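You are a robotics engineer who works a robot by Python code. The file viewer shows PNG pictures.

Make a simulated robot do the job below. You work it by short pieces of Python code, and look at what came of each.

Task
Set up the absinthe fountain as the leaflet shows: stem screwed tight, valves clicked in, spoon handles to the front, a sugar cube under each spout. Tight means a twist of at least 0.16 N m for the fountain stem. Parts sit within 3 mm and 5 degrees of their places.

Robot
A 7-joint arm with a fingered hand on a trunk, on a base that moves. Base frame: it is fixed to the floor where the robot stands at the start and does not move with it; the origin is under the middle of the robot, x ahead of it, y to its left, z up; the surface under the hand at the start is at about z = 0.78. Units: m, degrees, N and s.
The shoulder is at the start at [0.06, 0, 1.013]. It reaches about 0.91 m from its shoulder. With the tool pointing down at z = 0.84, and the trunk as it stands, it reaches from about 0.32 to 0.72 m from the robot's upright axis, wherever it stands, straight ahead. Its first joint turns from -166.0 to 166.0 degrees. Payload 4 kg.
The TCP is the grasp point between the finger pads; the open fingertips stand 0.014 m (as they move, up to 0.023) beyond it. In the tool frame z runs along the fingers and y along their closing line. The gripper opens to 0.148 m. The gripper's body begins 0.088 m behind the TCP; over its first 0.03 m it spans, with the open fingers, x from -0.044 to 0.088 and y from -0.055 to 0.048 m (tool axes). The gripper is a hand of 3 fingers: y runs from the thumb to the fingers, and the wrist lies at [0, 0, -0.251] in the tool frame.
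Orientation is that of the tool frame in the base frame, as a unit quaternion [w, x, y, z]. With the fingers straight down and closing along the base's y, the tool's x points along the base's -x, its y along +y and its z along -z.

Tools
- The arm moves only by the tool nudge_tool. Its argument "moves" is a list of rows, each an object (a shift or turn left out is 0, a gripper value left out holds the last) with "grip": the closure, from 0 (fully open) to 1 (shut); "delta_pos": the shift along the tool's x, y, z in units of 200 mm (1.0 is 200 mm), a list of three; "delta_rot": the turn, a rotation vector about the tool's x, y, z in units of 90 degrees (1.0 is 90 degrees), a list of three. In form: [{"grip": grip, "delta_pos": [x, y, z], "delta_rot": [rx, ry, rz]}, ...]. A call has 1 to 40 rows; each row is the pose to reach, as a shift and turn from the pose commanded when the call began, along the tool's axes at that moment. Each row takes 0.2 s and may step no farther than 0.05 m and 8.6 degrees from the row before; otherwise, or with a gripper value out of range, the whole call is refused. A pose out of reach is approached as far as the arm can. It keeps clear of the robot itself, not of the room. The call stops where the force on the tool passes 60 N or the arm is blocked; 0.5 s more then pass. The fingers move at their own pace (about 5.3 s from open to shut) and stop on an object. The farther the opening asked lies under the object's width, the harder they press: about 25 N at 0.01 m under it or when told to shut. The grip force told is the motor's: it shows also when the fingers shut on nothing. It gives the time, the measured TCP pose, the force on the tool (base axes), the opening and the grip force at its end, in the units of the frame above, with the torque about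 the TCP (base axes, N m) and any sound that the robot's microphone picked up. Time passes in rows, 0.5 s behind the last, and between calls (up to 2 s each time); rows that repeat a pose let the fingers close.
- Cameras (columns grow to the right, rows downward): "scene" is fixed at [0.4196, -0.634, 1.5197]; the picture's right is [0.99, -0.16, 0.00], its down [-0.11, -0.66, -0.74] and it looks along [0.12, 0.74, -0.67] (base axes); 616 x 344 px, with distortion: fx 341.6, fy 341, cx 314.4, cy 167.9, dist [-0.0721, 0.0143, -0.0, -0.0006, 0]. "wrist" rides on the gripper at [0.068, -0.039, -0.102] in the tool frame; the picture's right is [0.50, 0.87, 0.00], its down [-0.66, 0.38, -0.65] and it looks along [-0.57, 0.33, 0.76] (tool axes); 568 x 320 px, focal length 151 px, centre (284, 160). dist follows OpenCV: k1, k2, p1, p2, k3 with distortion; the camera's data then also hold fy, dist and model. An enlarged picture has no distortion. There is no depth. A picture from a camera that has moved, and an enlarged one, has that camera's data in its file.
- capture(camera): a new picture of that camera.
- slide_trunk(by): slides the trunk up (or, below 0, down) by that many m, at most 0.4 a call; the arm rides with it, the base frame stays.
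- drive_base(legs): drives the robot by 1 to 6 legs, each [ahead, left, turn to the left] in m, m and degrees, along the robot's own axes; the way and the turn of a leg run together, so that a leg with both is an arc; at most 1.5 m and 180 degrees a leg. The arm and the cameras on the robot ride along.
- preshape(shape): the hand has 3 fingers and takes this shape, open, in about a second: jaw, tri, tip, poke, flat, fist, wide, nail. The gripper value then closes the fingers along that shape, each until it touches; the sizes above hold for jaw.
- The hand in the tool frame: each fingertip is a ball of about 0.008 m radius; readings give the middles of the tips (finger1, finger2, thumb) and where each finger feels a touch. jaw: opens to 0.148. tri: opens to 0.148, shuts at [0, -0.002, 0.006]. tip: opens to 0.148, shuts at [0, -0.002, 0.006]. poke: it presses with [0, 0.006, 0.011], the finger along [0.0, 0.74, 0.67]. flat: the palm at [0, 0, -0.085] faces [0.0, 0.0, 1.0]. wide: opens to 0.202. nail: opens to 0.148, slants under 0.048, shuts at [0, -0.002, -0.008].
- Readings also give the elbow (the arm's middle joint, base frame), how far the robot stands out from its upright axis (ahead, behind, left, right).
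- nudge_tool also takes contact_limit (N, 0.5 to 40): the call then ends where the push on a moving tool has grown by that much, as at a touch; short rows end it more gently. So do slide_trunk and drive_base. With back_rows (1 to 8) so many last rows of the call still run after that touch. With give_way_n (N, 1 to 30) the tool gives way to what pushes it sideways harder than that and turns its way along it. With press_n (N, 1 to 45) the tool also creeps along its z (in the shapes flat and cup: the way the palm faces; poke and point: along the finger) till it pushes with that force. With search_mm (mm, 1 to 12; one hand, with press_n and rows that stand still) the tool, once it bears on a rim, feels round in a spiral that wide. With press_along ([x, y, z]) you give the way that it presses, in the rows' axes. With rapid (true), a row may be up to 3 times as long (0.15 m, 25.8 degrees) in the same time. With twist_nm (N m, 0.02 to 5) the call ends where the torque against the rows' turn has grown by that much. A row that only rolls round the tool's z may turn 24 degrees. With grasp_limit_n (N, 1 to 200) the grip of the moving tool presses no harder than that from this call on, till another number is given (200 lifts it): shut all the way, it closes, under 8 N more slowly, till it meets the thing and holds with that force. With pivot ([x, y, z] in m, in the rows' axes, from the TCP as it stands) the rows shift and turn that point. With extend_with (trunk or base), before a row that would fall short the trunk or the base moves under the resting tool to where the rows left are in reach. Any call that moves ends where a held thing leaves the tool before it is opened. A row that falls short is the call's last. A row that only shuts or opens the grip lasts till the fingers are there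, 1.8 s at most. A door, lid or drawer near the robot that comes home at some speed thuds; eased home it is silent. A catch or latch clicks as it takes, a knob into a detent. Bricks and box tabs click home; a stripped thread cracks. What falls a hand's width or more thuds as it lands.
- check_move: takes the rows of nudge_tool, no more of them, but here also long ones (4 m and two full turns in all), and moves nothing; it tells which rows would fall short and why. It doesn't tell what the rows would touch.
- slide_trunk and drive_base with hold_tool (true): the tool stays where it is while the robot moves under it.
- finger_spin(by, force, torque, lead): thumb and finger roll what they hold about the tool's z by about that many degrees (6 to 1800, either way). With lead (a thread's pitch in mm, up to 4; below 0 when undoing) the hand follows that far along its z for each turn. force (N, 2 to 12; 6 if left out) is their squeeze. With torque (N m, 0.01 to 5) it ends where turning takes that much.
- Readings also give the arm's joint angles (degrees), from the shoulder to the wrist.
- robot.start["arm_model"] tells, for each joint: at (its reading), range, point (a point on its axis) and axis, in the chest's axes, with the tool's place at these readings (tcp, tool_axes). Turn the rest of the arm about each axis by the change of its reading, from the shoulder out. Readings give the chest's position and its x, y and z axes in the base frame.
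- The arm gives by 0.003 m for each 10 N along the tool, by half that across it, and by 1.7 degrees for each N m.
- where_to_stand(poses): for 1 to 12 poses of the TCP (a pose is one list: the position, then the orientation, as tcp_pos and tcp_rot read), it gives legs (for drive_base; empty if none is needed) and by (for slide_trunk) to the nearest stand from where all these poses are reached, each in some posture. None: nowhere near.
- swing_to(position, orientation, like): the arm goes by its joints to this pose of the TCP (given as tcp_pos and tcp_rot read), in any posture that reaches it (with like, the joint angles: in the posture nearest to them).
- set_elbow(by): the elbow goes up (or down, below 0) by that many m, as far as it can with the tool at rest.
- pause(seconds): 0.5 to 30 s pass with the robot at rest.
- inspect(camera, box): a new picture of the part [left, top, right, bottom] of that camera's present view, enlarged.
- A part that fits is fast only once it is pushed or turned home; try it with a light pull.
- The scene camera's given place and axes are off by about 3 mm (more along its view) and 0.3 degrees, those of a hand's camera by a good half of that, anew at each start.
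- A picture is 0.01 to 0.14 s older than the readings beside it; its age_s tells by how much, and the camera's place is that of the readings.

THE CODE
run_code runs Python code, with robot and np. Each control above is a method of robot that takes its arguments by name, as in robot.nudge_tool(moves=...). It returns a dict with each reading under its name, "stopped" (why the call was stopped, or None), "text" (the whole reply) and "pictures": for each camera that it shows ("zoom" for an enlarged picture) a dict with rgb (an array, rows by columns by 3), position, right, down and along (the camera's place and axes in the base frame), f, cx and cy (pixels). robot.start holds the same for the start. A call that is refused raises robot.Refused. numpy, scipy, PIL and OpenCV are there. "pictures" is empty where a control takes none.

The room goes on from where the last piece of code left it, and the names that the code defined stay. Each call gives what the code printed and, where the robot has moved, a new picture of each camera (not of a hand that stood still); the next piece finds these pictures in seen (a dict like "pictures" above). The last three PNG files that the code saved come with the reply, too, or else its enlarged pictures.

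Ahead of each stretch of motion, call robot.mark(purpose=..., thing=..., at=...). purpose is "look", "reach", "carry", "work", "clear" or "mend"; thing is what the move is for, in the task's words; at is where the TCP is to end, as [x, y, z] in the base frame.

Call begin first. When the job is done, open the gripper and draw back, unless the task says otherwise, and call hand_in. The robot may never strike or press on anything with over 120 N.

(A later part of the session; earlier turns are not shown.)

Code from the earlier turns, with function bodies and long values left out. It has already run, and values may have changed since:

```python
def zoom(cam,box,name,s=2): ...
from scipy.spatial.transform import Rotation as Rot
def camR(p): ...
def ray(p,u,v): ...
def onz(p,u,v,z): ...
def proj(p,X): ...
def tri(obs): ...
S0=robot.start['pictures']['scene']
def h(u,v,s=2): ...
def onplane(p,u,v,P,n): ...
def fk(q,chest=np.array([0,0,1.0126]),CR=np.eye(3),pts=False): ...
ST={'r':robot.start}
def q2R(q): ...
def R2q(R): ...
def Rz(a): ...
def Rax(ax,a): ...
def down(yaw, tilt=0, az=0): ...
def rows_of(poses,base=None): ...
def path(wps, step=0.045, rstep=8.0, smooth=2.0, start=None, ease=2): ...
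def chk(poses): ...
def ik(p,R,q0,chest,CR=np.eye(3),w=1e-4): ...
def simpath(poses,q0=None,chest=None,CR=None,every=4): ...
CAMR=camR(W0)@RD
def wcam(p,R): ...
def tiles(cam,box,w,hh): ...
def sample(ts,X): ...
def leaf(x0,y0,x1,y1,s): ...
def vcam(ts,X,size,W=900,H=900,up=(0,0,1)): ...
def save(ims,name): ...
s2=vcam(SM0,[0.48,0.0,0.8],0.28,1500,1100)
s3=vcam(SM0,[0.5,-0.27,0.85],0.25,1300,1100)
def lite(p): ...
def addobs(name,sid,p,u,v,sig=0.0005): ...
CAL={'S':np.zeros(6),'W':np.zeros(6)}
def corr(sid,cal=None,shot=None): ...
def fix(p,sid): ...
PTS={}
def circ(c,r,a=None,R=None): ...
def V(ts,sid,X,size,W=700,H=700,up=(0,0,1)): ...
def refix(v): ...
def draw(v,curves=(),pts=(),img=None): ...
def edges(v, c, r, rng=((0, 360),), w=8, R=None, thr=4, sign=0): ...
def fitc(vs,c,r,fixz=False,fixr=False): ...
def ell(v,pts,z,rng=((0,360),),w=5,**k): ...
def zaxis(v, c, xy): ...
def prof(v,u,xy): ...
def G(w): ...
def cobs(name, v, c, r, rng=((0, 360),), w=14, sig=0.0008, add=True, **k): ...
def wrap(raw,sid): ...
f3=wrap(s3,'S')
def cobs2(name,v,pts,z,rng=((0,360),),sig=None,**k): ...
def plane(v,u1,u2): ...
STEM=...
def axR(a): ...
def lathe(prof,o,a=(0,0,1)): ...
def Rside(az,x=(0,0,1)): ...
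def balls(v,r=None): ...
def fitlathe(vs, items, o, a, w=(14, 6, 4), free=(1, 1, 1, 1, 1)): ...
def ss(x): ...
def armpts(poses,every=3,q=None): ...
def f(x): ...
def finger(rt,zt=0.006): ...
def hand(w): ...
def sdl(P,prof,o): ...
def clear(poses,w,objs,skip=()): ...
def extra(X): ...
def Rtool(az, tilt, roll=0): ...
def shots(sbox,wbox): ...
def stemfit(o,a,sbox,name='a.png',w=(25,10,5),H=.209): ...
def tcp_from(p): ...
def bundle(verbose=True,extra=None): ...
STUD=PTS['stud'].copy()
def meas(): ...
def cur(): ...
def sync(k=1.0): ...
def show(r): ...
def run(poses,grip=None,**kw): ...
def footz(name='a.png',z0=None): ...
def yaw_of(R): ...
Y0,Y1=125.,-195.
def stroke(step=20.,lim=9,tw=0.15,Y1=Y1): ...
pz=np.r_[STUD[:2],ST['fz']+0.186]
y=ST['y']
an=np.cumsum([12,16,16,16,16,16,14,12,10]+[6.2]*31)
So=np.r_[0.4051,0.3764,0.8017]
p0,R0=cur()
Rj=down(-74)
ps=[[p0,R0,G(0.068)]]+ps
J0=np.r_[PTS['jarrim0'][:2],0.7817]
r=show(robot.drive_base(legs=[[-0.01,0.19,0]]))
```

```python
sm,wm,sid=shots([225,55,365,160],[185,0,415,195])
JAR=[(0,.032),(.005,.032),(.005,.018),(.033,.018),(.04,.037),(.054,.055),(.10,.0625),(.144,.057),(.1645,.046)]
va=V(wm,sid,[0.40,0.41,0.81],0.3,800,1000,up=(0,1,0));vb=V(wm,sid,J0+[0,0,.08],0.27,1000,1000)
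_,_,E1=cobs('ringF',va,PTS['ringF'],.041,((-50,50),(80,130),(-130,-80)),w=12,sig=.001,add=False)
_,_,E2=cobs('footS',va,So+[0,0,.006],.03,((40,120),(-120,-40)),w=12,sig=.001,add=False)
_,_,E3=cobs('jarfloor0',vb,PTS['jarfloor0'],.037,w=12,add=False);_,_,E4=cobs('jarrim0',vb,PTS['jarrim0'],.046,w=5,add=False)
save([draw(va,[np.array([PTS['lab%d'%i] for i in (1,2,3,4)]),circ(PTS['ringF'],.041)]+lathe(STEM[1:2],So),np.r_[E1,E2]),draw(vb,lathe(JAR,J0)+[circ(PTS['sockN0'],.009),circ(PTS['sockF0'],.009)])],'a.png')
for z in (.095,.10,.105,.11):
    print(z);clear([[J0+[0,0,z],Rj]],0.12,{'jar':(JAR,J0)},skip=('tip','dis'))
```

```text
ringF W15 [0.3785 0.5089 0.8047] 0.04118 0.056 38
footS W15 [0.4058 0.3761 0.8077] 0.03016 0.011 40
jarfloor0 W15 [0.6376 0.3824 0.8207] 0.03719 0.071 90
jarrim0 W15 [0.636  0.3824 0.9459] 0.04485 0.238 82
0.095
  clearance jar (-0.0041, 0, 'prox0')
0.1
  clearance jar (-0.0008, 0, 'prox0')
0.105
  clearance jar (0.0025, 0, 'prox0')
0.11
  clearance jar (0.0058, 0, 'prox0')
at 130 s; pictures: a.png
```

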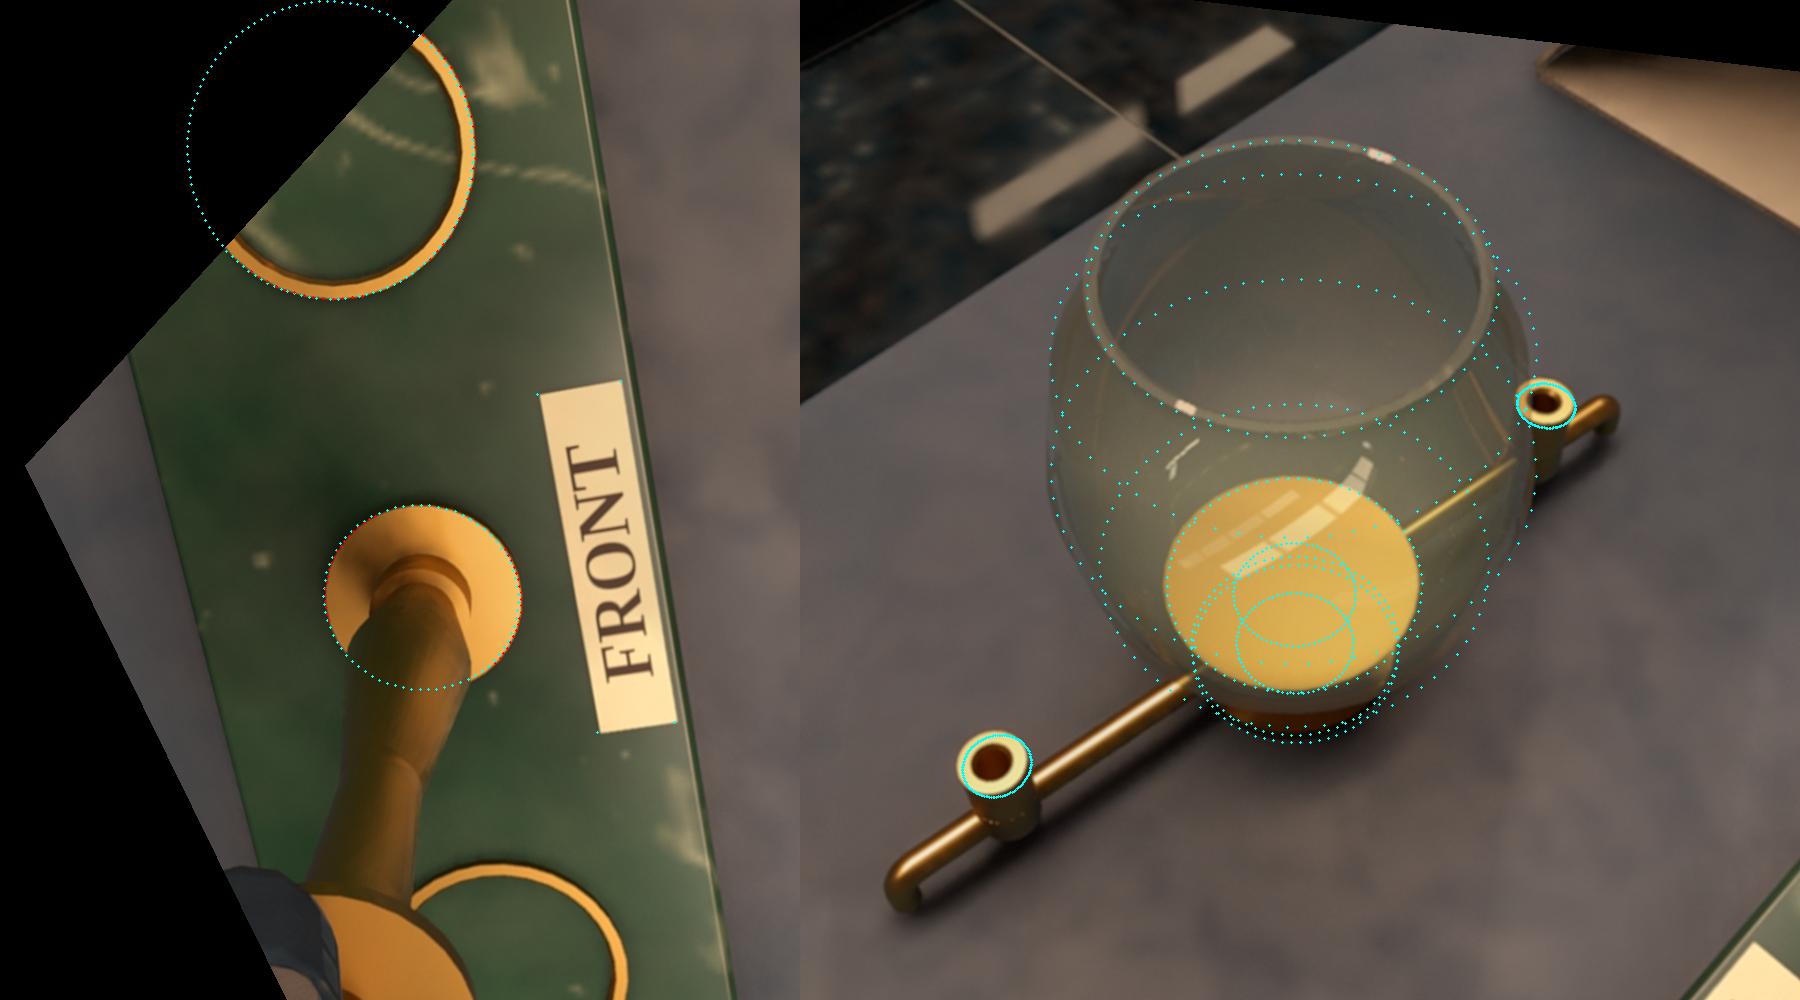

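```python
addobs('sockN0',sid,vb['raw'],1546-800,401,.0007);addobs('sockF0',sid,vb['raw'],993.5-800,763,.0007)
cobs('ringF',va,PTS['ringF'],.041,((-50,50),(80,130),(-130,-80)),w=12,sig=.001);cobs('jarfloor0',vb,PTS['jarfloor0'],.037,w=12)
for n,u in dict(lab1=(540,395),lab2=(621.5,380.5),lab3=(600.5,733),lab4=(677,722)).items(): addobs(n,sid,va['raw'],*u,.0008)
bundle(('stud','jarrim0','jarfloor0','sockN0','sockF0','ringN','ringF'),extra)
J0=np.r_[PTS['jarfloor0'][:2],0.7817]
pg=J0+[0,0,.102]
ps=path([(J0+[-0.01,0.005,.225],Rj),(J0+[0,0,.17],Rj)],step=0.035);ps+=path([(pg,Rj)],step=0.016,start=ps[-1][:2])
clear(ps,0.148,{'jar':(JAR,J0),'stem':(STEM,So)});armpts(ps,6)
ps+=[[pg,Rj,None],[pg,Rj,1.0],[pg,Rj,1.0],[pg,Rj,1.0]]
r=run(ps,grasp_limit_n=25)
a=zoom('scene',[280,50,380,160],'a.png')
```

```text
ringF W15 [0.3785 0.5089 0.8047] 0.04118 0.056 38
jarfloor0 W15 [0.6376 0.3824 0.8207] 0.03719 0.071 90
S [-3.1  0.6  0.5] [-0.09  0.16 -0.03]
W [-1.8  0.7  0.9] [ 0.12  0.02 -0.06]
jarfloor0 [0.636  0.3824 0.8209] [0.6 0.6 1.5] [0.2, 0.4, 0.8]
jarrim0 [0.6359 0.3823 0.9461] [0.6 0.6 1.4] [0.2, 0.1, 0.3]
ringF [0.3781 0.5087 0.8048] [0.6 0.6 1.5] [0.3, 0.3, 0.4, 0.3]
ringN [0.4324 0.2442 0.8049] [0.5 0.5 1.5] [0.3, 0.6, 0.2]
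sockF0 [0.6273 0.482  0.8269] [0.7 0.7 1.5] [0.5, 0.3, 0.3, 0.4]
sockN0 [0.6444 0.2824 0.827 ] [0.6 0.7 1.5] [0.7, 0.6, 0.5]
stud [0.4053 0.3765 0.8186] [0.5 0.5 1.5] [0.1, 0.3, 0.5, 0.4]
  clearance jar (0.0014, 15, 'prox0')
  clearance stem (0.0493, 1, 'tip2')
0 [0.498 0.456 1.083] [-28.  32.   3.  80.  -2.  69.  16.] elbow [0.23 0.29 1.42] wrist [0.499 0.456 1.333] 0.0
6 [0.63  0.385 0.984] [-18.  55.   2.  55.  -2.  70.   3.] elbow [0.33 0.28 1.31] wrist [0.63  0.385 1.235] 0.0
12 [0.636 0.382 0.911] [-17.  61.   2.  56.  -2.  63.   3.] elbow [0.35 0.29 1.28] wrist [0.636 0.382 1.162] 0.0
15 [0.636 0.382 0.884] [-17.  64.   2.  56.  -2.  60.   3.] elbow [0.35 0.29 1.26] wrist [0.636 0.382 1.134] 0.0
stopped: None; time_s: 135.1; tcp_pos: [0.6364, 0.3837, 0.8827]; tcp_rot: [-0.001, 0.6, 0.8, -0.002]; force: [-0.1, 1.2, -0.5]; mean force: [0.32, 0.0, 0.16]; torque: [-0.04, 0.15, 0.02]; grip_width: 0.1139; grip_force: 25.3; fingertips: [[0.0549, 0.0323, 0.0057], [-0.056, 0.0321, 0.0065], [-0.0001, -0.0657, 0.006]]; touch: [[0.0533, 0.0307, 0.0049], [-0.0525, 0.0303, 0.0049], [0.0002, -0.0615, 0.0039]]; joint angles: [-17.1, 64.1, 1.7, 55.5, -1.8, 60.6, 2.5]; joints allow a turn about the tool's z of: [190.0, -190.0]
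   meas-cmd mm [ 0.4  1.3 -1. ]
a.png (346, 616, 3) {'f': 1060.8, 'cx': 258.7, 'cy': 370.9}
at 135 s; pictures: scene, wrist, a.png
```

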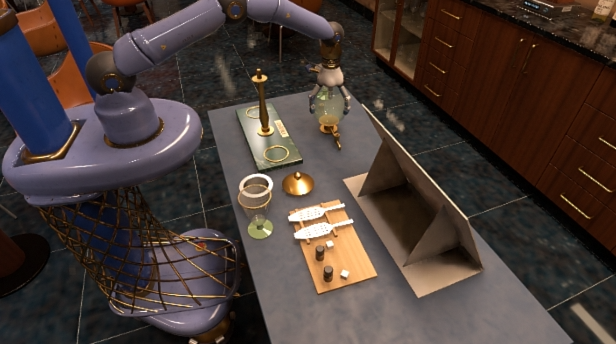

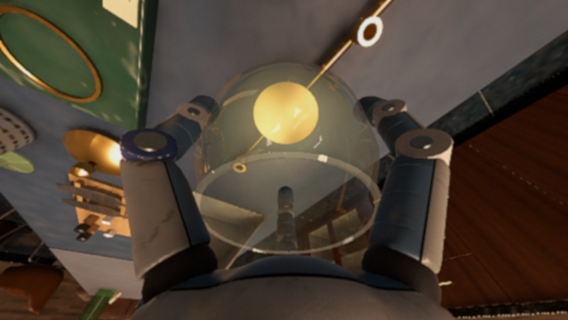

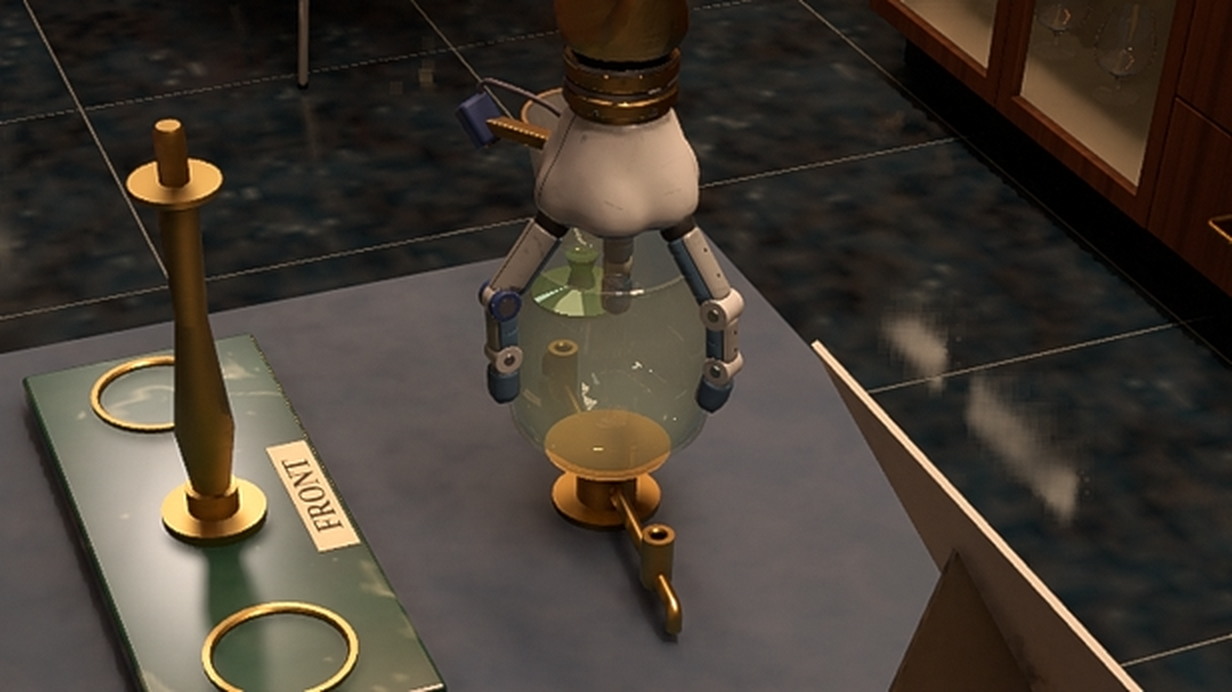

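```python
def toolview(ts,X,size,W=600,H=600,up=(0,0,-1)):
    # view in the tool frame (free of pose noise): nominal mount plus the fitted mount error
    base=dict(position=CAMN,right=CAMR[0],down=CAMR[1],along=CAMR[2])
    x=CAL['W'];Rr=Rot.from_rotvec(CAMR.T@x[3:]).as_matrix()
    b=dict(position=CAMN+CAMR.T@x[:3],right=Rr@CAMR[0],down=Rr@CAMR[1],along=Rr@CAMR[2])
    q=vcam([{**t,**b} for t in ts],X,size,W,H,up);q['sid']='T';return q
CAMN=np.array([0.0679,-0.0392,-0.102])
def inhand():
    ts=tiles('wrist',[238,75,330,150],92,52);v=toolview(ts,[0,0,.063],.11)
    c=np.array([0,0,.063])
    for ww in(25,8,4): E=edges(v,c,.037,w=ww);c,rr,e=fitc([(v,E)],c,.037,fixr=True)
    print('floor in tool',c,round(e,3));return c
c0=inhand()
robot.mark(purpose='carry',thing='jar',at=[So[0],So[1],1.113])
p0,R0=cur();ps=path([(p0+[0,0,.010],R0)],step=0.004);r=run(ps+[ps[-1]]*3)
c1=inhand()
```

```text
floor in tool [ 0.0011 -0.0005  0.0627] 0.046
stopped: None; time_s: 136.8; tcp_pos: [0.6365, 0.3823, 0.8934]; tcp_rot: [0.0, 0.6, 0.8, -0.001]; force: [0.0, 0.3, -7.7]; mean force: [-0.19, 0.05, -7.21]; torque: [0.0, 0.0, 0.02]; grip_width: 0.1141; grip_force: 25.2; fingertips: [[0.0556, 0.0318, 0.0061], [-0.056, 0.0321, 0.0065], [-0.0001, -0.0657, 0.006]]; touch: [[0.0526, 0.0313, 0.005], [-0.0526, 0.0293, 0.005], [-0.0003, -0.0617, 0.0046]]; joint angles: [-17.1, 62.9, 1.7, 56.0, -1.8, 61.2, 2.6]; joints allow a turn about the tool's z of: [190.0, -190.0]
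   meas-cmd mm [ 0.4 -0.4 -0. ]
floor in tool [ 0.0011 -0.0003  0.0629] 0.049
at 137 s; pictures: scene, wrist, 509_zoom.png, 511_zoom.png, 512_zoom.png
```

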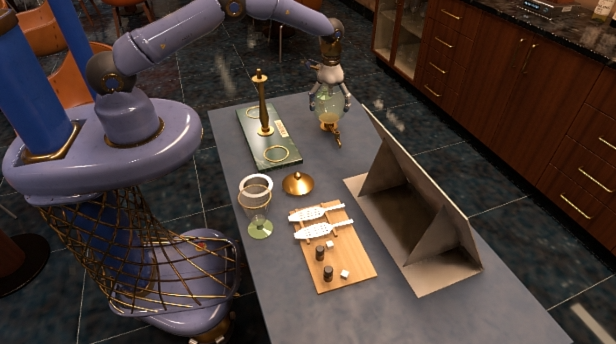

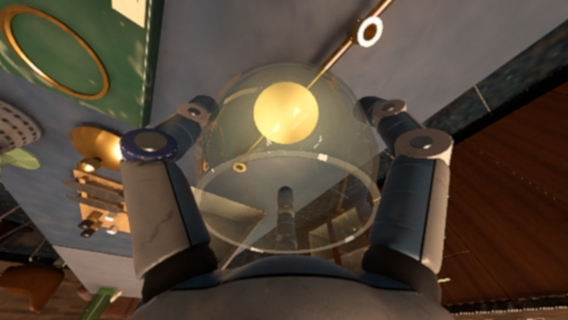

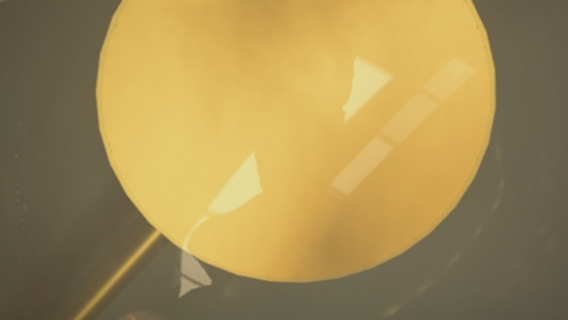

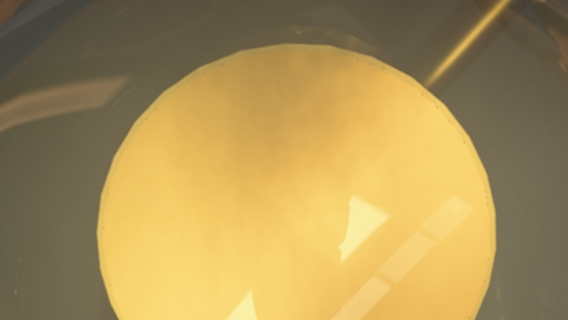

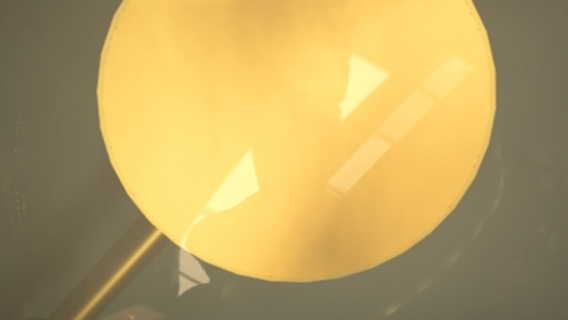

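```python
d=PTS['ringF']-PTS['ringN'];AZP=np.degrees(np.arctan2(d[1],d[0]));d=PTS['sockF0']-PTS['sockN0'];AZJ=np.degrees(np.arctan2(d[1],d[0]));print(AZP,AZJ)
EV=np.array([np.cos(np.radians(AZP)),np.sin(np.radians(AZP)),0]);FV=np.array([EV[1],-EV[0],0])
R1=down(-74+AZP-AZJ);p1=So+[0,0,.2396+.102+.008];p0,R0=cur()
ps=path([([0.60,0.382,1.06],down(-72)),([0.53,0.38,1.185],R1),(p1+[0.01,0,.03],R1),(p1,R1)],step=0.028,ease=4,smooth=3)
print(min(sdl(circ(P[0]-[0,0,.102],.032),STEM,So).min() for P in ps))
r=run(ps)
c2=inhand()
def jarfit(Jo,az,name='a.png',w=(14,6,4)):
    sm,wm,sid=shots([205,5,305,100],[205,0,400,180]);ev=np.array([np.cos(np.radians(az)),np.sin(np.radians(az)),0])
    vs=V(sm,'S',Jo+[0,0,.05],0.25,700,1000);vw=V(wm,sid,Jo+[0,0,.04],0.26,1100,1000,up=(0,1,0))
    out={};EE=[[],[]]
    for n,c,rad,r1,r2 in(('floor',Jo+[0,0,.0392],.037,((80,280),),((0,360),)),('sN',Jo-.1*ev+[0,0,.0452],.0095,((0,360),),((0,360),)),('sF',Jo+.1*ev+[0,0,.0452],.0095,((0,360),),((0,360),))):
        for ww in w:
            E=[edges(vs,c,rad,r1,ww if n=='floor' else min(ww,7)),edges(vw,c,rad,r2,ww if n=='floor' else min(ww,7))];c,_,e=fitc([(vs,E[0]),(vw,E[1])],c,rad,fixr=True)
        out[n]=c;print(n,c,round(e,2));EE[0].append(E[0]);EE[1].append(E[1])
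    d=out['sF']-out['sN'];print('az',np.degrees(np.arctan2(d[1],d[0])),np.linalg.norm(d))
    save([draw(vs,lathe(JAR[1:2]+JAR[-1:],Jo)+lathe(STEM[-3:],So),np.vstack(EE[0])),draw(vw,[circ(PTS['ringF'],.041),circ(PTS['ringN'],.041)],np.vstack(EE[1]))],name)
    return out,vs,vw
JF,vs,vw=jarfit(So+[0,0,.2476],AZP)
```

```text
101.60933683431227 94.90385328463533
0.027088004725339006
stopped: None; time_s: 141.4; tcp_pos: [0.405, 0.3753, 1.1508]; tcp_rot: [0.001, 0.557, 0.831, -0.001]; force: [-0.5, 1.1, -6.8]; torque: [-0.01, 0.03, 0.02]; grip_width: 0.114; grip_force: 25.0; fingertips: [[0.0576, 0.0322, 0.0052], [-0.056, 0.0321, 0.0065], [-0.0001, -0.0657, 0.006]]; touch: [[0.0523, 0.0301, 0.0055], [-0.052, 0.0297, 0.0048], [0.0003, -0.0615, 0.0039]]; joint angles: [-21.7, 8.0, 6.1, 101.8, -1.0, 70.3, 5.8]; joints allow a turn about the tool's z of: [170.0, -180.0]
   meas-cmd mm [-0.1 -1.1 -0.5]
floor in tool [ 0.0013 -0.0002  0.0629] 0.056
floor [0.4042 0.3766 1.0886] 0.11
sN [0.4233 0.2782 1.0944] 0.42
sF [0.3852 0.4752 1.0948] 0.27
az 100.94349995586049 0.20069163546513
at 141 s; pictures: scene, wrist, a.png
```

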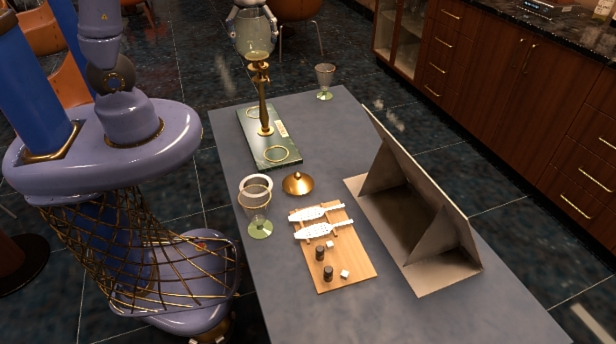

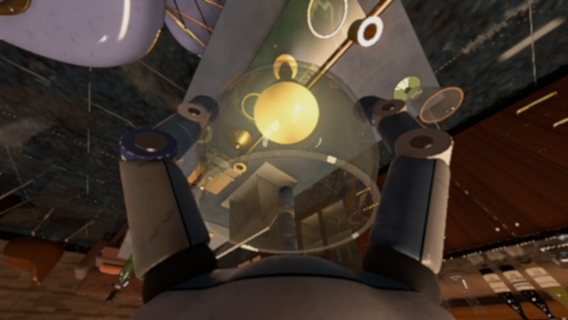

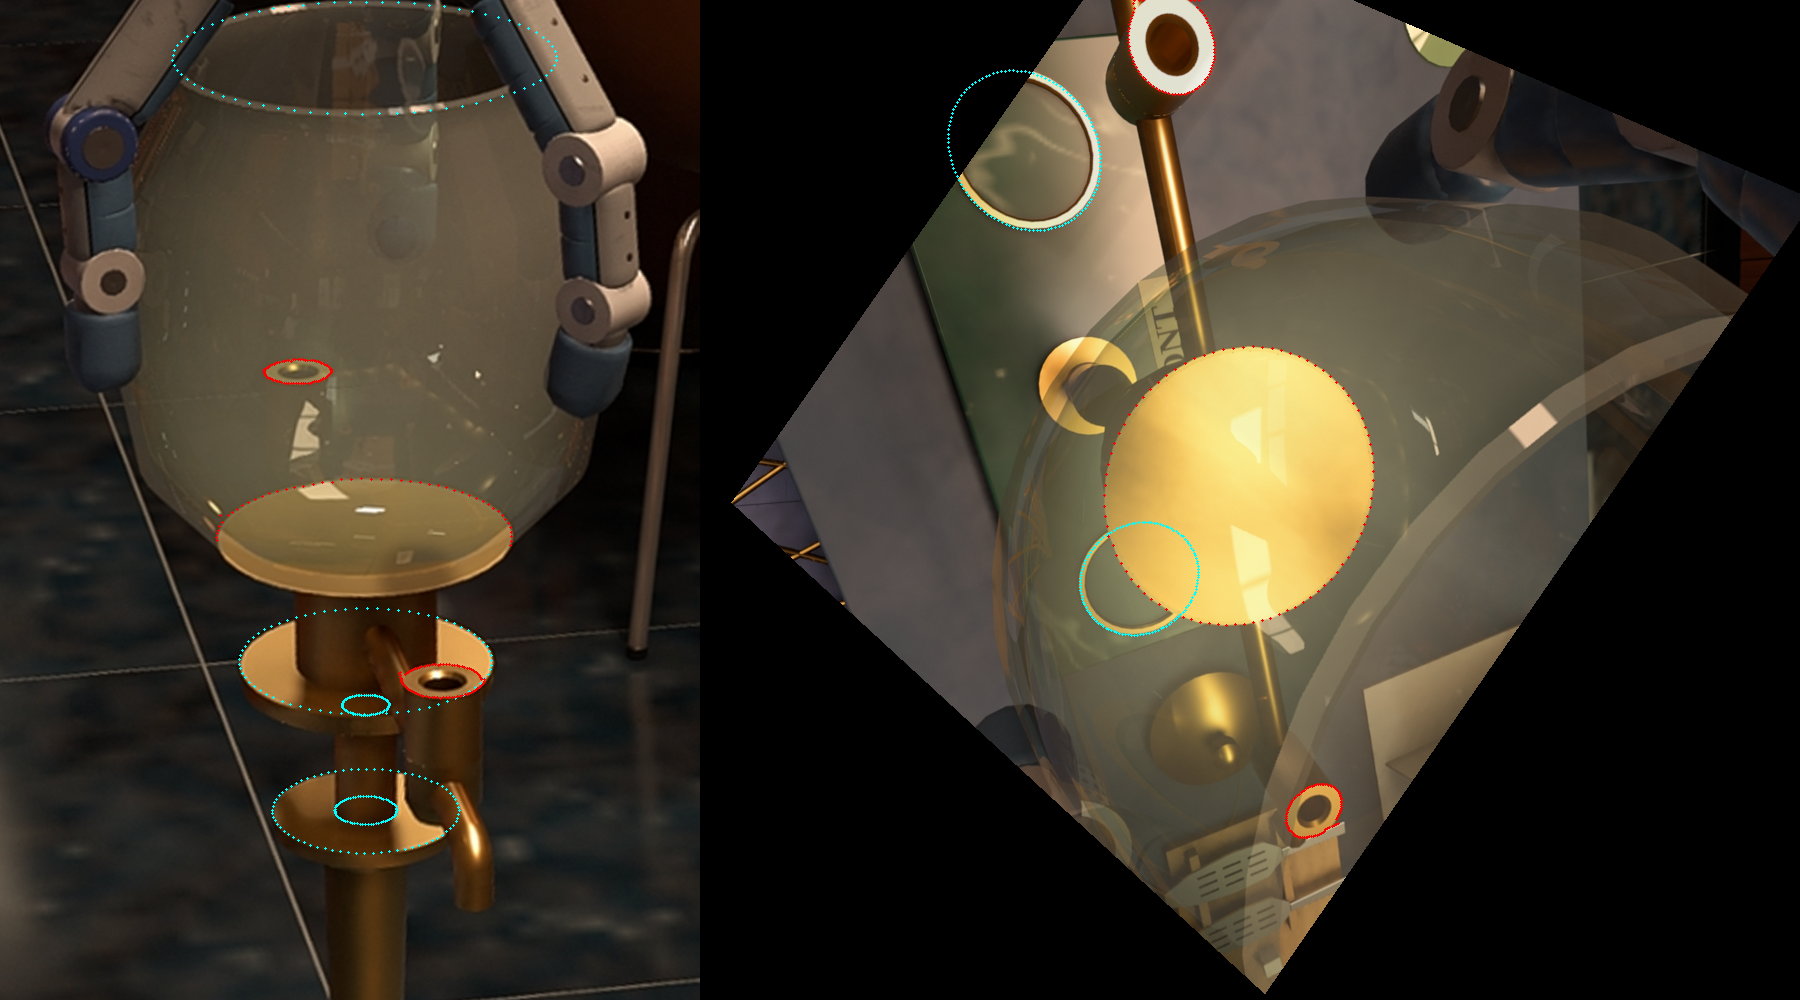

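```python
def jar_scene(vs,Jo,az):
    ev=np.array([np.cos(np.radians(az)),np.sin(np.radians(az)),0])
    f_=cobs('floor',vs,Jo+[0,0,.0392],.037,((80,280),),w=8,add=False)[0];z=zaxis(vs,f_,Jo[:2])[0];print('floor on axis',z)
    out=[]
    for s in(-1,1):
        c=cobs('sock',vs,np.r_[Jo[:2],z[2]+.006]+s*.1*ev,.0095,w=6,add=False)[0];X=zaxis(vs,c,(Jo+s*.1*ev)[:2])[0];out.append(X)
    d=out[1]-out[0];az=np.degrees(np.arctan2(d[1],d[0]));print(out,'az',az);return z,out,az
z,sk,az=jar_scene(vs,So+[0,0,.2476],AZP)
p0,R0=cur();R1=Rz(AZP-az)@R0;p1=p0+[So[0]-z[0],0,-.003]
ps=[[p1,R1,None]]+path([(p1-[0,0,.040],R1)],step=0.003,start=(p1,R1),ease=0)
r=run(ps,contact_limit=6)
sm,_,_=shots([205,15,305,110],None);vs=V(sm,'S',So+[0,0,.26],0.25,700,1000)
save([draw(vs,lathe(JAR[1:2]+JAR[-1:],So+[0,0,.2096]))],'a.png')
```

```text
floor S [0.4053 0.3774 1.0885] 0.03674 0.133 50
floor on axis [0.4053 0.3764 1.0889]
sock S [0.4238 0.277  1.0949] 0.00907 0.066 90
sock S [0.3858 0.4746 1.0949] 0.00901 0.12 90
[array([0.4238, 0.2785, 1.0943]), array([0.3858, 0.4744, 1.095 ])] az 100.9650909779875
stopped: stopped in row 15: the force on the tool changed by as much as was asked; the commanded pose now lies on the row's line, as far along as the tool got; time_s: 145.0; tcp_pos: [0.405, 0.3776, 1.1143]; tcp_rot: [0.0, 0.55, 0.835, -0.001]; force: [0.0, 0.4, -4.5]; torque: [0.0, 0.06, 0.01]; grip_width: 0.1135; grip_force: 25.0; fingertips: [[0.0559, 0.0328, 0.0057], [-0.056, 0.0321, 0.0065], [-0.0001, -0.0657, 0.006]]; touch: [[0.0513, 0.0311, 0.0049], [-0.0523, 0.0299, 0.0048], [-0.0002, -0.061, 0.0037]]; joint angles: [-21.6, 9.9, 6.3, 106.1, -1.3, 64.1, 5.1]; joints allow a turn about the tool's z of: [170.0, -180.0]
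   meas-cmd mm [0.2 1.5 6.1]
at 145 s; pictures: scene, wrist, a.png
```

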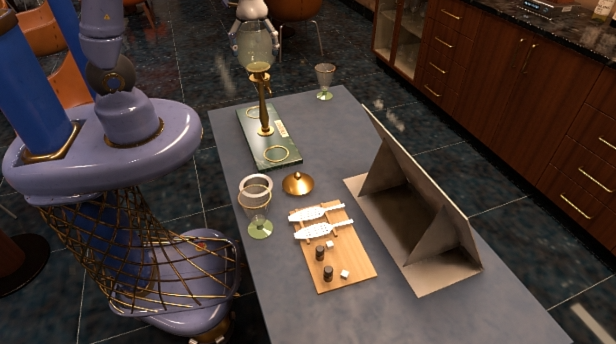

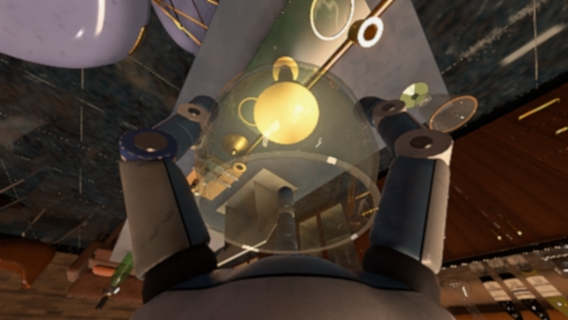

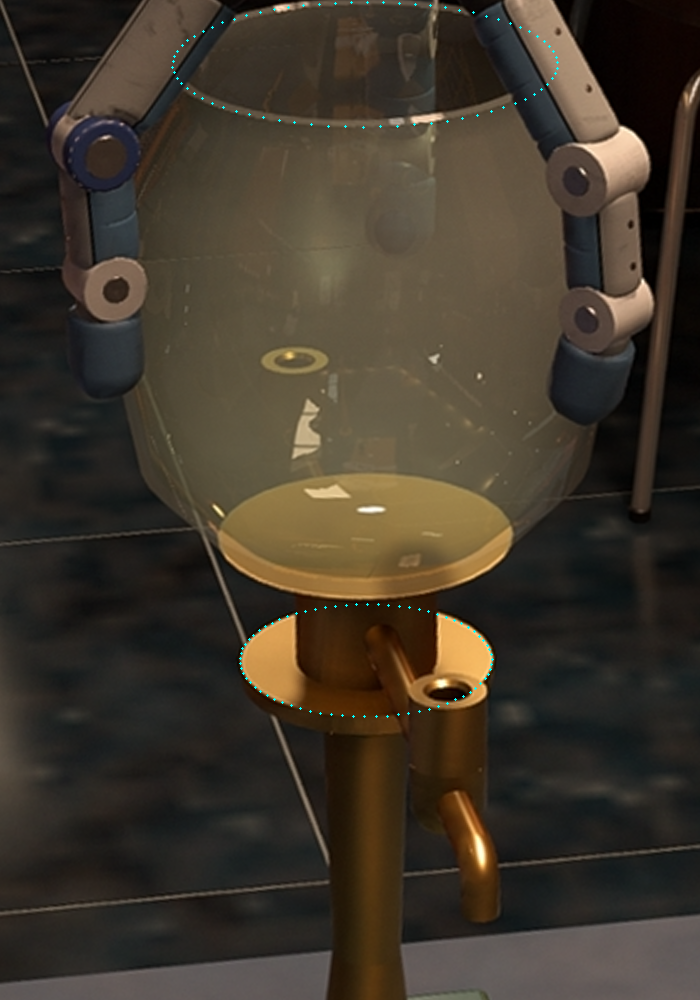

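```python
Jo=So+[0,0,.2096]
z,sk,az=jar_scene(vs,Jo,AZP)
assert abs(az-AZP)<0.8
V1=PTS['valve1'].copy();f3=refix(f3);V2=onz(f3,600,210,V1[2]);print(V1,V2)
p0,R0=cur()
robot.mark(purpose='clear',thing='jar',at=(p0+[0,0,.11]).tolist())
ps=path([(p0+[0,0,.125],R0),([0.45,0.2,1.22],down(-60)),([V2[0],V2[1]+.02,0.98],down(-40)),(V2+[0,0,.05],down(-38))],step=0.04,smooth=2.5)
OB={'jar':(JAR,Jo),'stem':(STEM,So)}
clear(ps[:10],0.148,OB);clear(ps[10:],0.148,OB)
ps[9][2]=G(0.04)
r=run([[p0-[0,0,.001],R0,None],[p0-[0,0,.001],R0,0.0]]+ps[:9])
robot.mark(purpose='reach',thing='valve',at=(V2-[0,0,.003]).tolist())
r=run(ps[9:])
sm,wm,sid=shots([280,195,380,296],[150,0,470,200])
va=V(wm,sid,V2+[0.01,0.0,-.02],0.2,1800,1000,up=(1,0,0))
save([draw(va,[circ(V1,.009),circ(V2,.009),np.array(list(PTS.values()))])],'a.png')
```

```text
floor S [0.4052 0.3785 1.0505] 0.0369 0.112 50
floor on axis [0.4052 0.3764 1.0515]
sock S [0.4249 0.2778 1.0575] 0.0091 0.048 90
sock S [0.3848 0.4746 1.0575] 0.00904 0.073 90
[array([0.4249, 0.2784, 1.0571]), array([0.3848, 0.4743, 1.0576])] az 101.57138855505055
[ 0.5152 -0.2216  0.8285] [ 0.5064 -0.1621  0.8285]
  clearance jar (0.0101, 0, 'prox1')
stopped: None; time_s: 148.9; tcp_pos: [0.4508, 0.191, 1.2111]; tcp_rot: [-0.002, 0.498, 0.867, 0.002]; force: [0.4, -0.4, -0.1]; torque: [0.03, -0.03, -0.02]; grip_width: 0.1478; grip_force: 0.0; fingertips: [[0.0709, 0.0411, 0.0055], [-0.0712, 0.0415, 0.0063], [0.0002, -0.0815, 0.0066]]; joint angles: [-4.1, 6.9, -5.2, 92.2, 0.9, 81.0, -31.3]; joints allow a turn about the tool's z of: [200.0, -140.0]
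   meas-cmd mm [ 0.1 -2.6 -2.2]
stopped: None; time_s: 152.1; tcp_pos: [0.5065, -0.1618, 0.8783]; tcp_rot: [0.002, 0.325, 0.946, 0.001]; force: [-0.3, 0.5, 0.0]; torque: [-0.02, -0.03, 0.01]; grip_width: 0.0394; grip_force: 0.1; fingertips: [[0.0244, 0.0139, 0.0064], [-0.0245, 0.014, 0.0058], [0.0003, -0.0281, 0.0067]]; joint angles: [33.1, 57.2, -8.6, 71.5, 9.3, 51.8, -95.6]; joints allow a turn about the tool's z of: [290.0, -110.0]
   meas-cmd mm [ 0.1  0.3 -0.2]
at 152 s; pictures: scene, wrist, a.png
```

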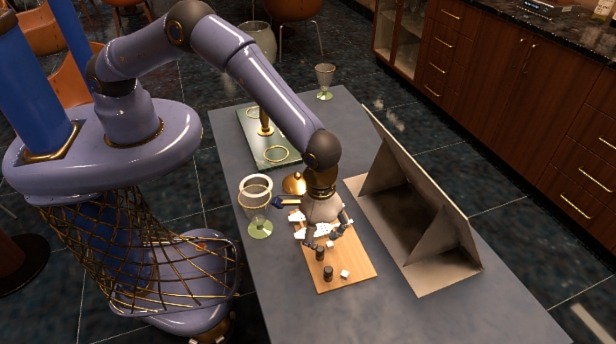

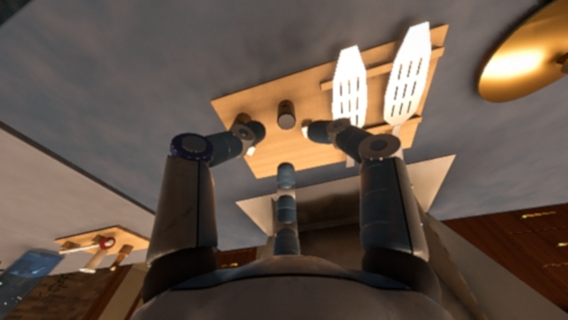

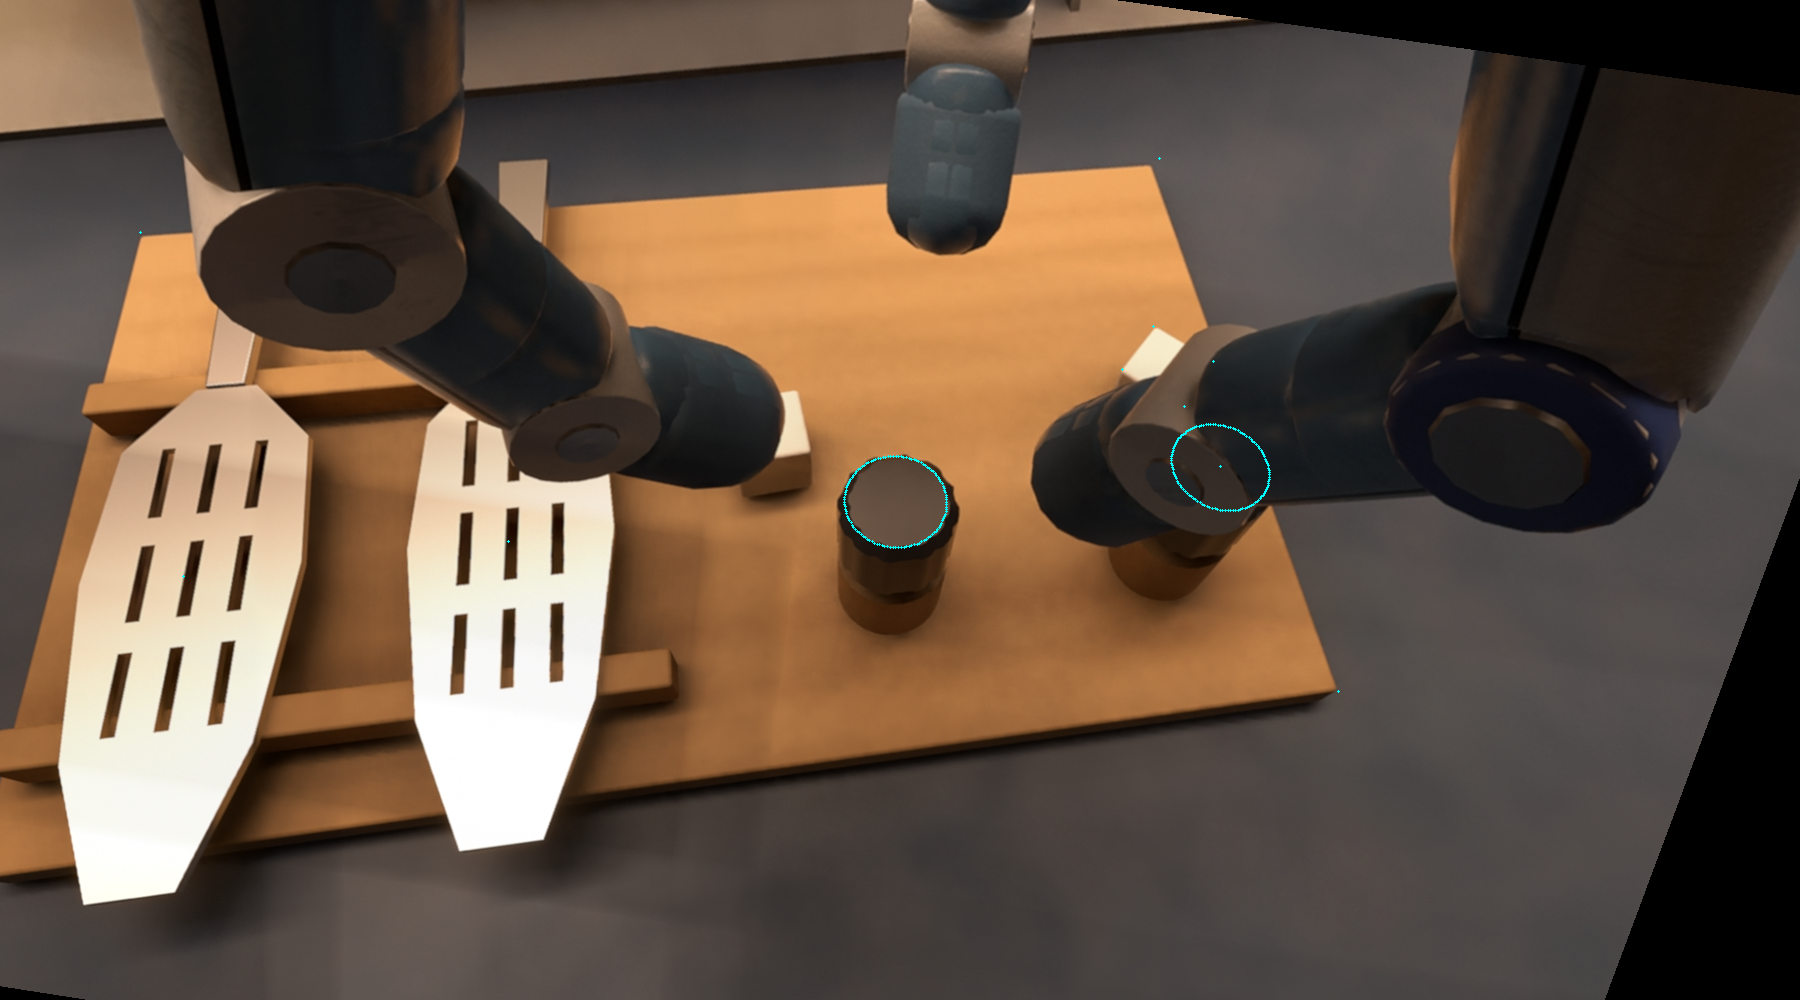

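```python
VT=va;VTsid=sid
for n,u in dict(bd1=(1336,688),bd3=(1151,166),bd4=(140.5,237),spA=(511.5,543),spB=(190,578),c1b=(1157,328),valve2=(898.5,502)).items(): addobs(n,sid,va['raw'],*u,.0012)
addobs('valve2','S',s3,600.5,210)
for n,u,us in(('Atip1',(460,851),(683,828)),('Atip2',(543,839),(696,872)),('Aend1',(500,162),(1329,700)),('Aend2',(546.5,160),(1344,737)),('Btip1',(83,905),(628,641)),('Btip2',(175,891),(640,682))):
    addobs(n,sid,va['raw'],*u,.0012);addobs(n,'S',s2,*us)
bundle(('valve1','valve2','bd1','spA','spB','Atip1','Atip2','Aend1','Aend2','Btip1','Btip2','stud'),extra)
V2=PTS['valve2'].copy();V1=PTS['valve1'].copy()
Rv=down(-38);pg=V2-[0,0,.0025]
ps=path([(pg,Rv)],step=0.016);ps[0][2]=G(0.03)
r=run(ps+[[pg,Rv,None],[pg,Rv,1.0],[pg,Rv,1.0]],grasp_limit_n=12)
if r.get('touch') and all(t is not None for t in r['touch']):
    robot.mark(purpose='carry',thing='valve',at=(sk[0]+[0,0,.02]).tolist())
    r=run(path([(pg+[0,0,.032],Rv)],step=0.012))
sm,wm,sid=shots([270,215,370,271],[238,100,330,170])
va=toolview(wm,[0,0,.012],.06,800,800);vb=V(sm,'S',V2+[0,0,.01],0.09,800,800)
save([va,vb],'a.png')
```

```text
S [-2.9  0.3  0.3] [-0.08  0.16 -0.02]
W [-1.7  0.7  0.8] [ 0.12  0.01 -0.06]
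Aend1 [ 0.6117 -0.0651  0.8011] [0.8 0.8 1.7] [0.2, 0.2]
Aend2 [ 0.6133 -0.0762  0.8006] [0.8 0.7 1.7] [0.3, 0.5]
Atip1 [ 0.451  -0.0874  0.7993] [0.6 1.  2.3] [0.1, 0.2]
Atip2 [ 0.4529 -0.1017  0.8006] [0.6 0.8 2.1] [0.1, 0.2]
Btip1 [ 0.4422 -0.0255  0.7965] [0.6 4.  5.5] [0.0, 0.0]
Btip2 [ 0.4442 -0.0425  0.8007] [0.6 2.5 3.9] [0.1, 0.2]
bd1 [ 0.4854 -0.2563  0.7881] [0.7 0.6 1.5] [1.1, 1.1, 0.7, 0.7, 1.3]
spA [ 0.5091 -0.0864  0.801 ] [0.6 0.6 1.6] [0.4, 0.5, 0.1, 0.2]
spB [ 0.5002 -0.0269  0.801 ] [0.5 0.6 1.6] [0.8, 0.3, 0.7, 0.4]
stud [0.4053 0.3765 0.8185] [0.5 0.5 1.4] [0.1, 0.2, 0.5, 0.4]
valve1 [ 0.5153 -0.2218  0.8284] [0.7 0.6 1.6] [0.4, 0.2, 0.3]
valve2 [ 0.5066 -0.1623  0.8283] [0.7 0.6 1.6] [0.1, 0.3]
stopped: None; time_s: 154.9; tcp_pos: [0.5066, -0.1629, 0.8252]; tcp_rot: [0.002, 0.325, 0.946, 0.001]; force: [0.0, 0.0, -0.1]; mean force: [-0.14, 0.23, -0.2]; torque: [-0.02, -0.02, -0.01]; grip_width: 0.0184; grip_force: 8.8; fingertips: [[0.0139, 0.0086, 0.006], [-0.0152, 0.0073, 0.0051], [0.0001, -0.0154, 0.0052]]; touch: [[0.0089, 0.0054, 0.006], [-0.0097, 0.0045, 0.0046], [0.0002, -0.01, 0.0052]]; joint angles: [33.7, 63.1, -7.7, 69.9, 9.4, 47.3, -95.6]; joints allow a turn about the tool's z of: [290.0, -110.0]
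   meas-cmd mm [ 0.  -0.6 -0.6]
stopped: None; time_s: 156.3; tcp_pos: [0.507, -0.1615, 0.8576]; tcp_rot: [0.002, 0.325, 0.946, -0.001]; force: [0.4, -0.5, -0.4]; torque: [0.01, -0.01, 0.0]; grip_width: 0.0183; grip_force: 8.6; fingertips: [[0.0139, 0.0086, 0.006], [-0.0152, 0.0073, 0.0051], [0.0001, -0.0154, 0.0052]]; touch: [[0.0083, 0.0046, 0.0066], [-0.01, 0.005, 0.0049], [0.0003, -0.01, 0.0051]]; joint angles: [33.6, 59.4, -7.8, 71.1, 8.8, 49.8, -95.3]; joints allow a turn about the tool's z of: [290.0, -110.0]
   meas-cmd mm [ 0.4  0.8 -0.2]
at 156 s; pictures: scene, wrist, a.png
```

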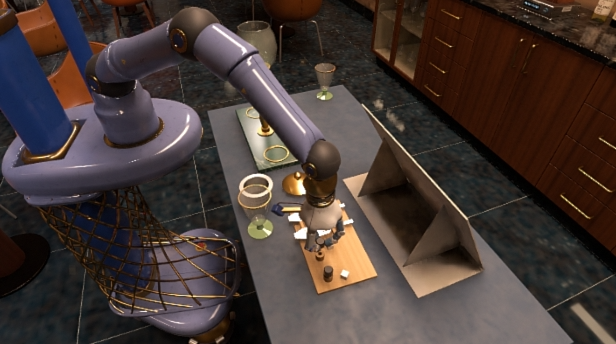

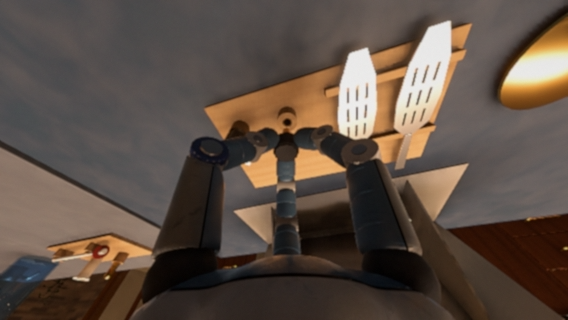

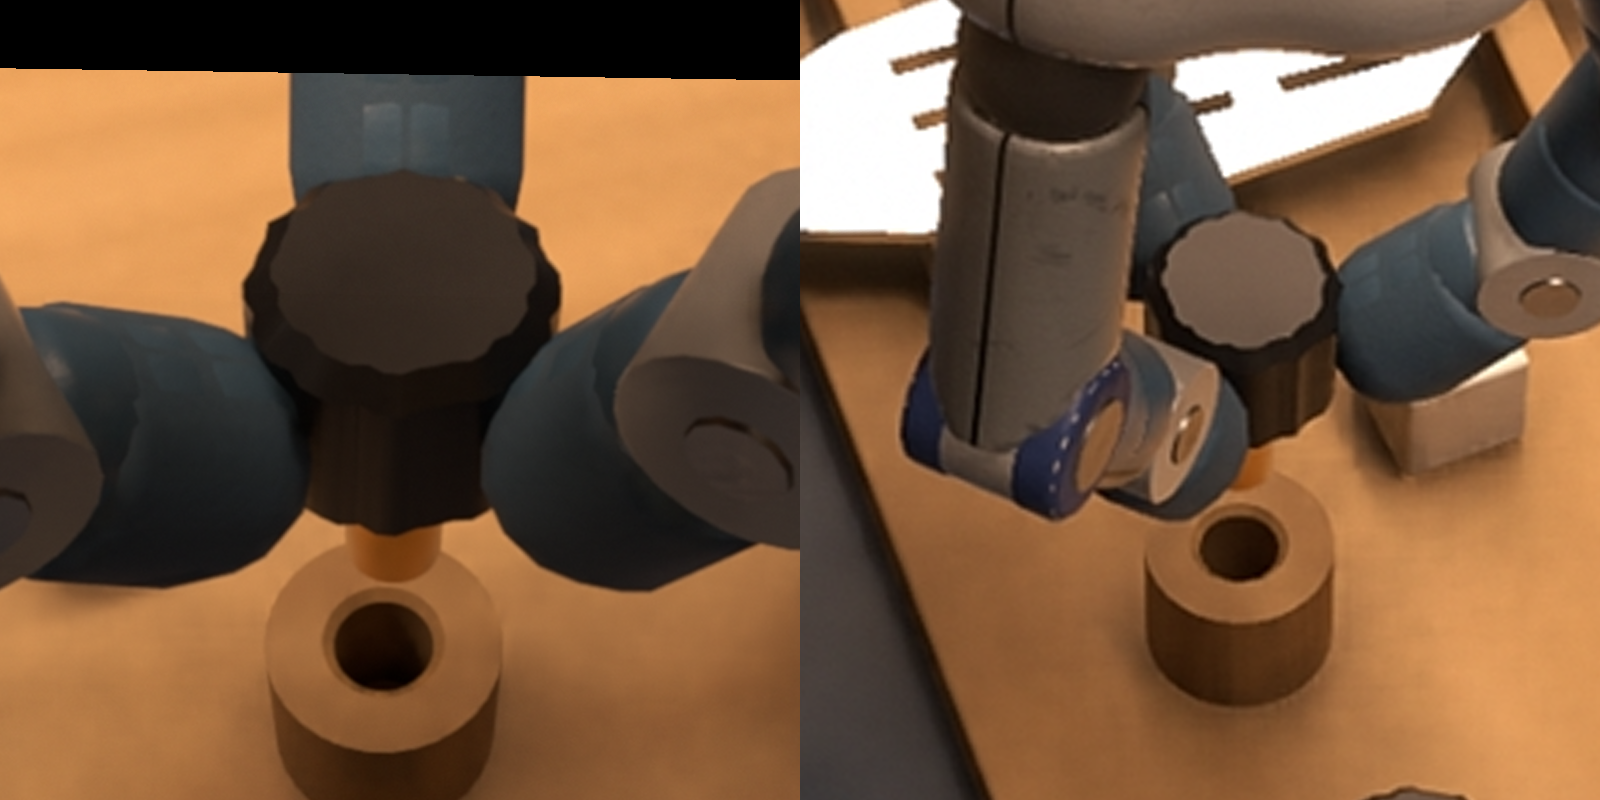

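```python
SK=[np.r_[(So-.1*EV)[:2],1.0573],np.r_[(So+.1*EV)[:2],1.0573]]
R1=down(AZP-90);p1=SK[0]+[0,0,.043]
ps=path([([0.49,-0.06,1.0],down(-22)),(p1-EV*.06+[0,0,.025],R1),(p1,R1)],step=0.04,smooth=3,ease=3)
clear(ps+[[SK[0]+[0,0,.017],R1]],0.018,OB);clear([[SK[0]+[0,0,z],R1] for z in np.arange(.017,.2,.01)],0.032,OB);armpts(ps,8)
r=run(ps)
VALVE=[(-.038,.004),(-.02,.004),(-.02,.0103),(-.002,.0103),(0,.0087)]
def valveview(S_,name='a.png'):
    u=proj(S0,S_+[0,0,.02])[0];sm,wm,sid=shots([int(u[0])-50,int(u[1])-28,int(u[0])+50,int(u[1])+28],[238,100,330,170])
    va=toolview(wm,[0,0,.02],.07,900,900);vb=V(sm,'S',S_+[0,0,.015],0.09,900,900);p0,R0=cur()
    save([draw(va,lathe(VALVE,[0,0,-.003],[0,0,-1])+[circ(R0.T@(S_-p0),.009)]),draw(vb,lathe(VALVE,p0+R0@[0,0,-.003])+[circ(S_,.009)])],name);return va,vb
va,vb=valveview(SK[0])
```

```text
clearance jar (0.0011, 17, 'palm')
  clearance jar (0.0011, 0, 'palm')
0 [ 0.506 -0.156  0.866] [ 33.  58.  -8.  73.   9.  50. -95.] elbow [0.3  0.02 1.3 ] wrist [ 0.506 -0.156  1.116] 0.0
8 [0.47  0.048 1.048] [  18.   21.   -1.  103.    0.   56. -100.] elbow [0.2  0.14 1.45] wrist [0.47  0.048 1.299] 0.0
16 [0.425 0.278 1.1  ] [ -1.   9.  13. 111.  -2.  61. -87.] elbow [0.14 0.2  1.48] wrist [0.425 0.278 1.351] 0.0
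stopped: None; time_s: 160.1; tcp_pos: [0.4262, 0.2775, 1.1012]; tcp_rot: [-0.001, -0.1, 0.995, -0.001]; force: [0.1, 0.3, -0.7]; torque: [0.01, -0.01, 0.0]; grip_width: 0.0186; grip_force: 8.6; fingertips: [[0.0139, 0.0086, 0.006], [-0.0136, 0.0079, 0.0056], [0.0001, -0.0154, 0.0052]]; touch: [[0.0086, 0.0051, 0.0056], [-0.0099, 0.0045, 0.0046], [0.0002, -0.0108, 0.005]]; joint angles: [0.2, 8.6, 14.1, 110.7, -2.5, 61.1, -86.4]; joints allow a turn about the tool's z of: [260.0, -90.0]
   meas-cmd mm [ 1.  -0.9  0.9]
at 160 s; pictures: scene, wrist, a.png
```

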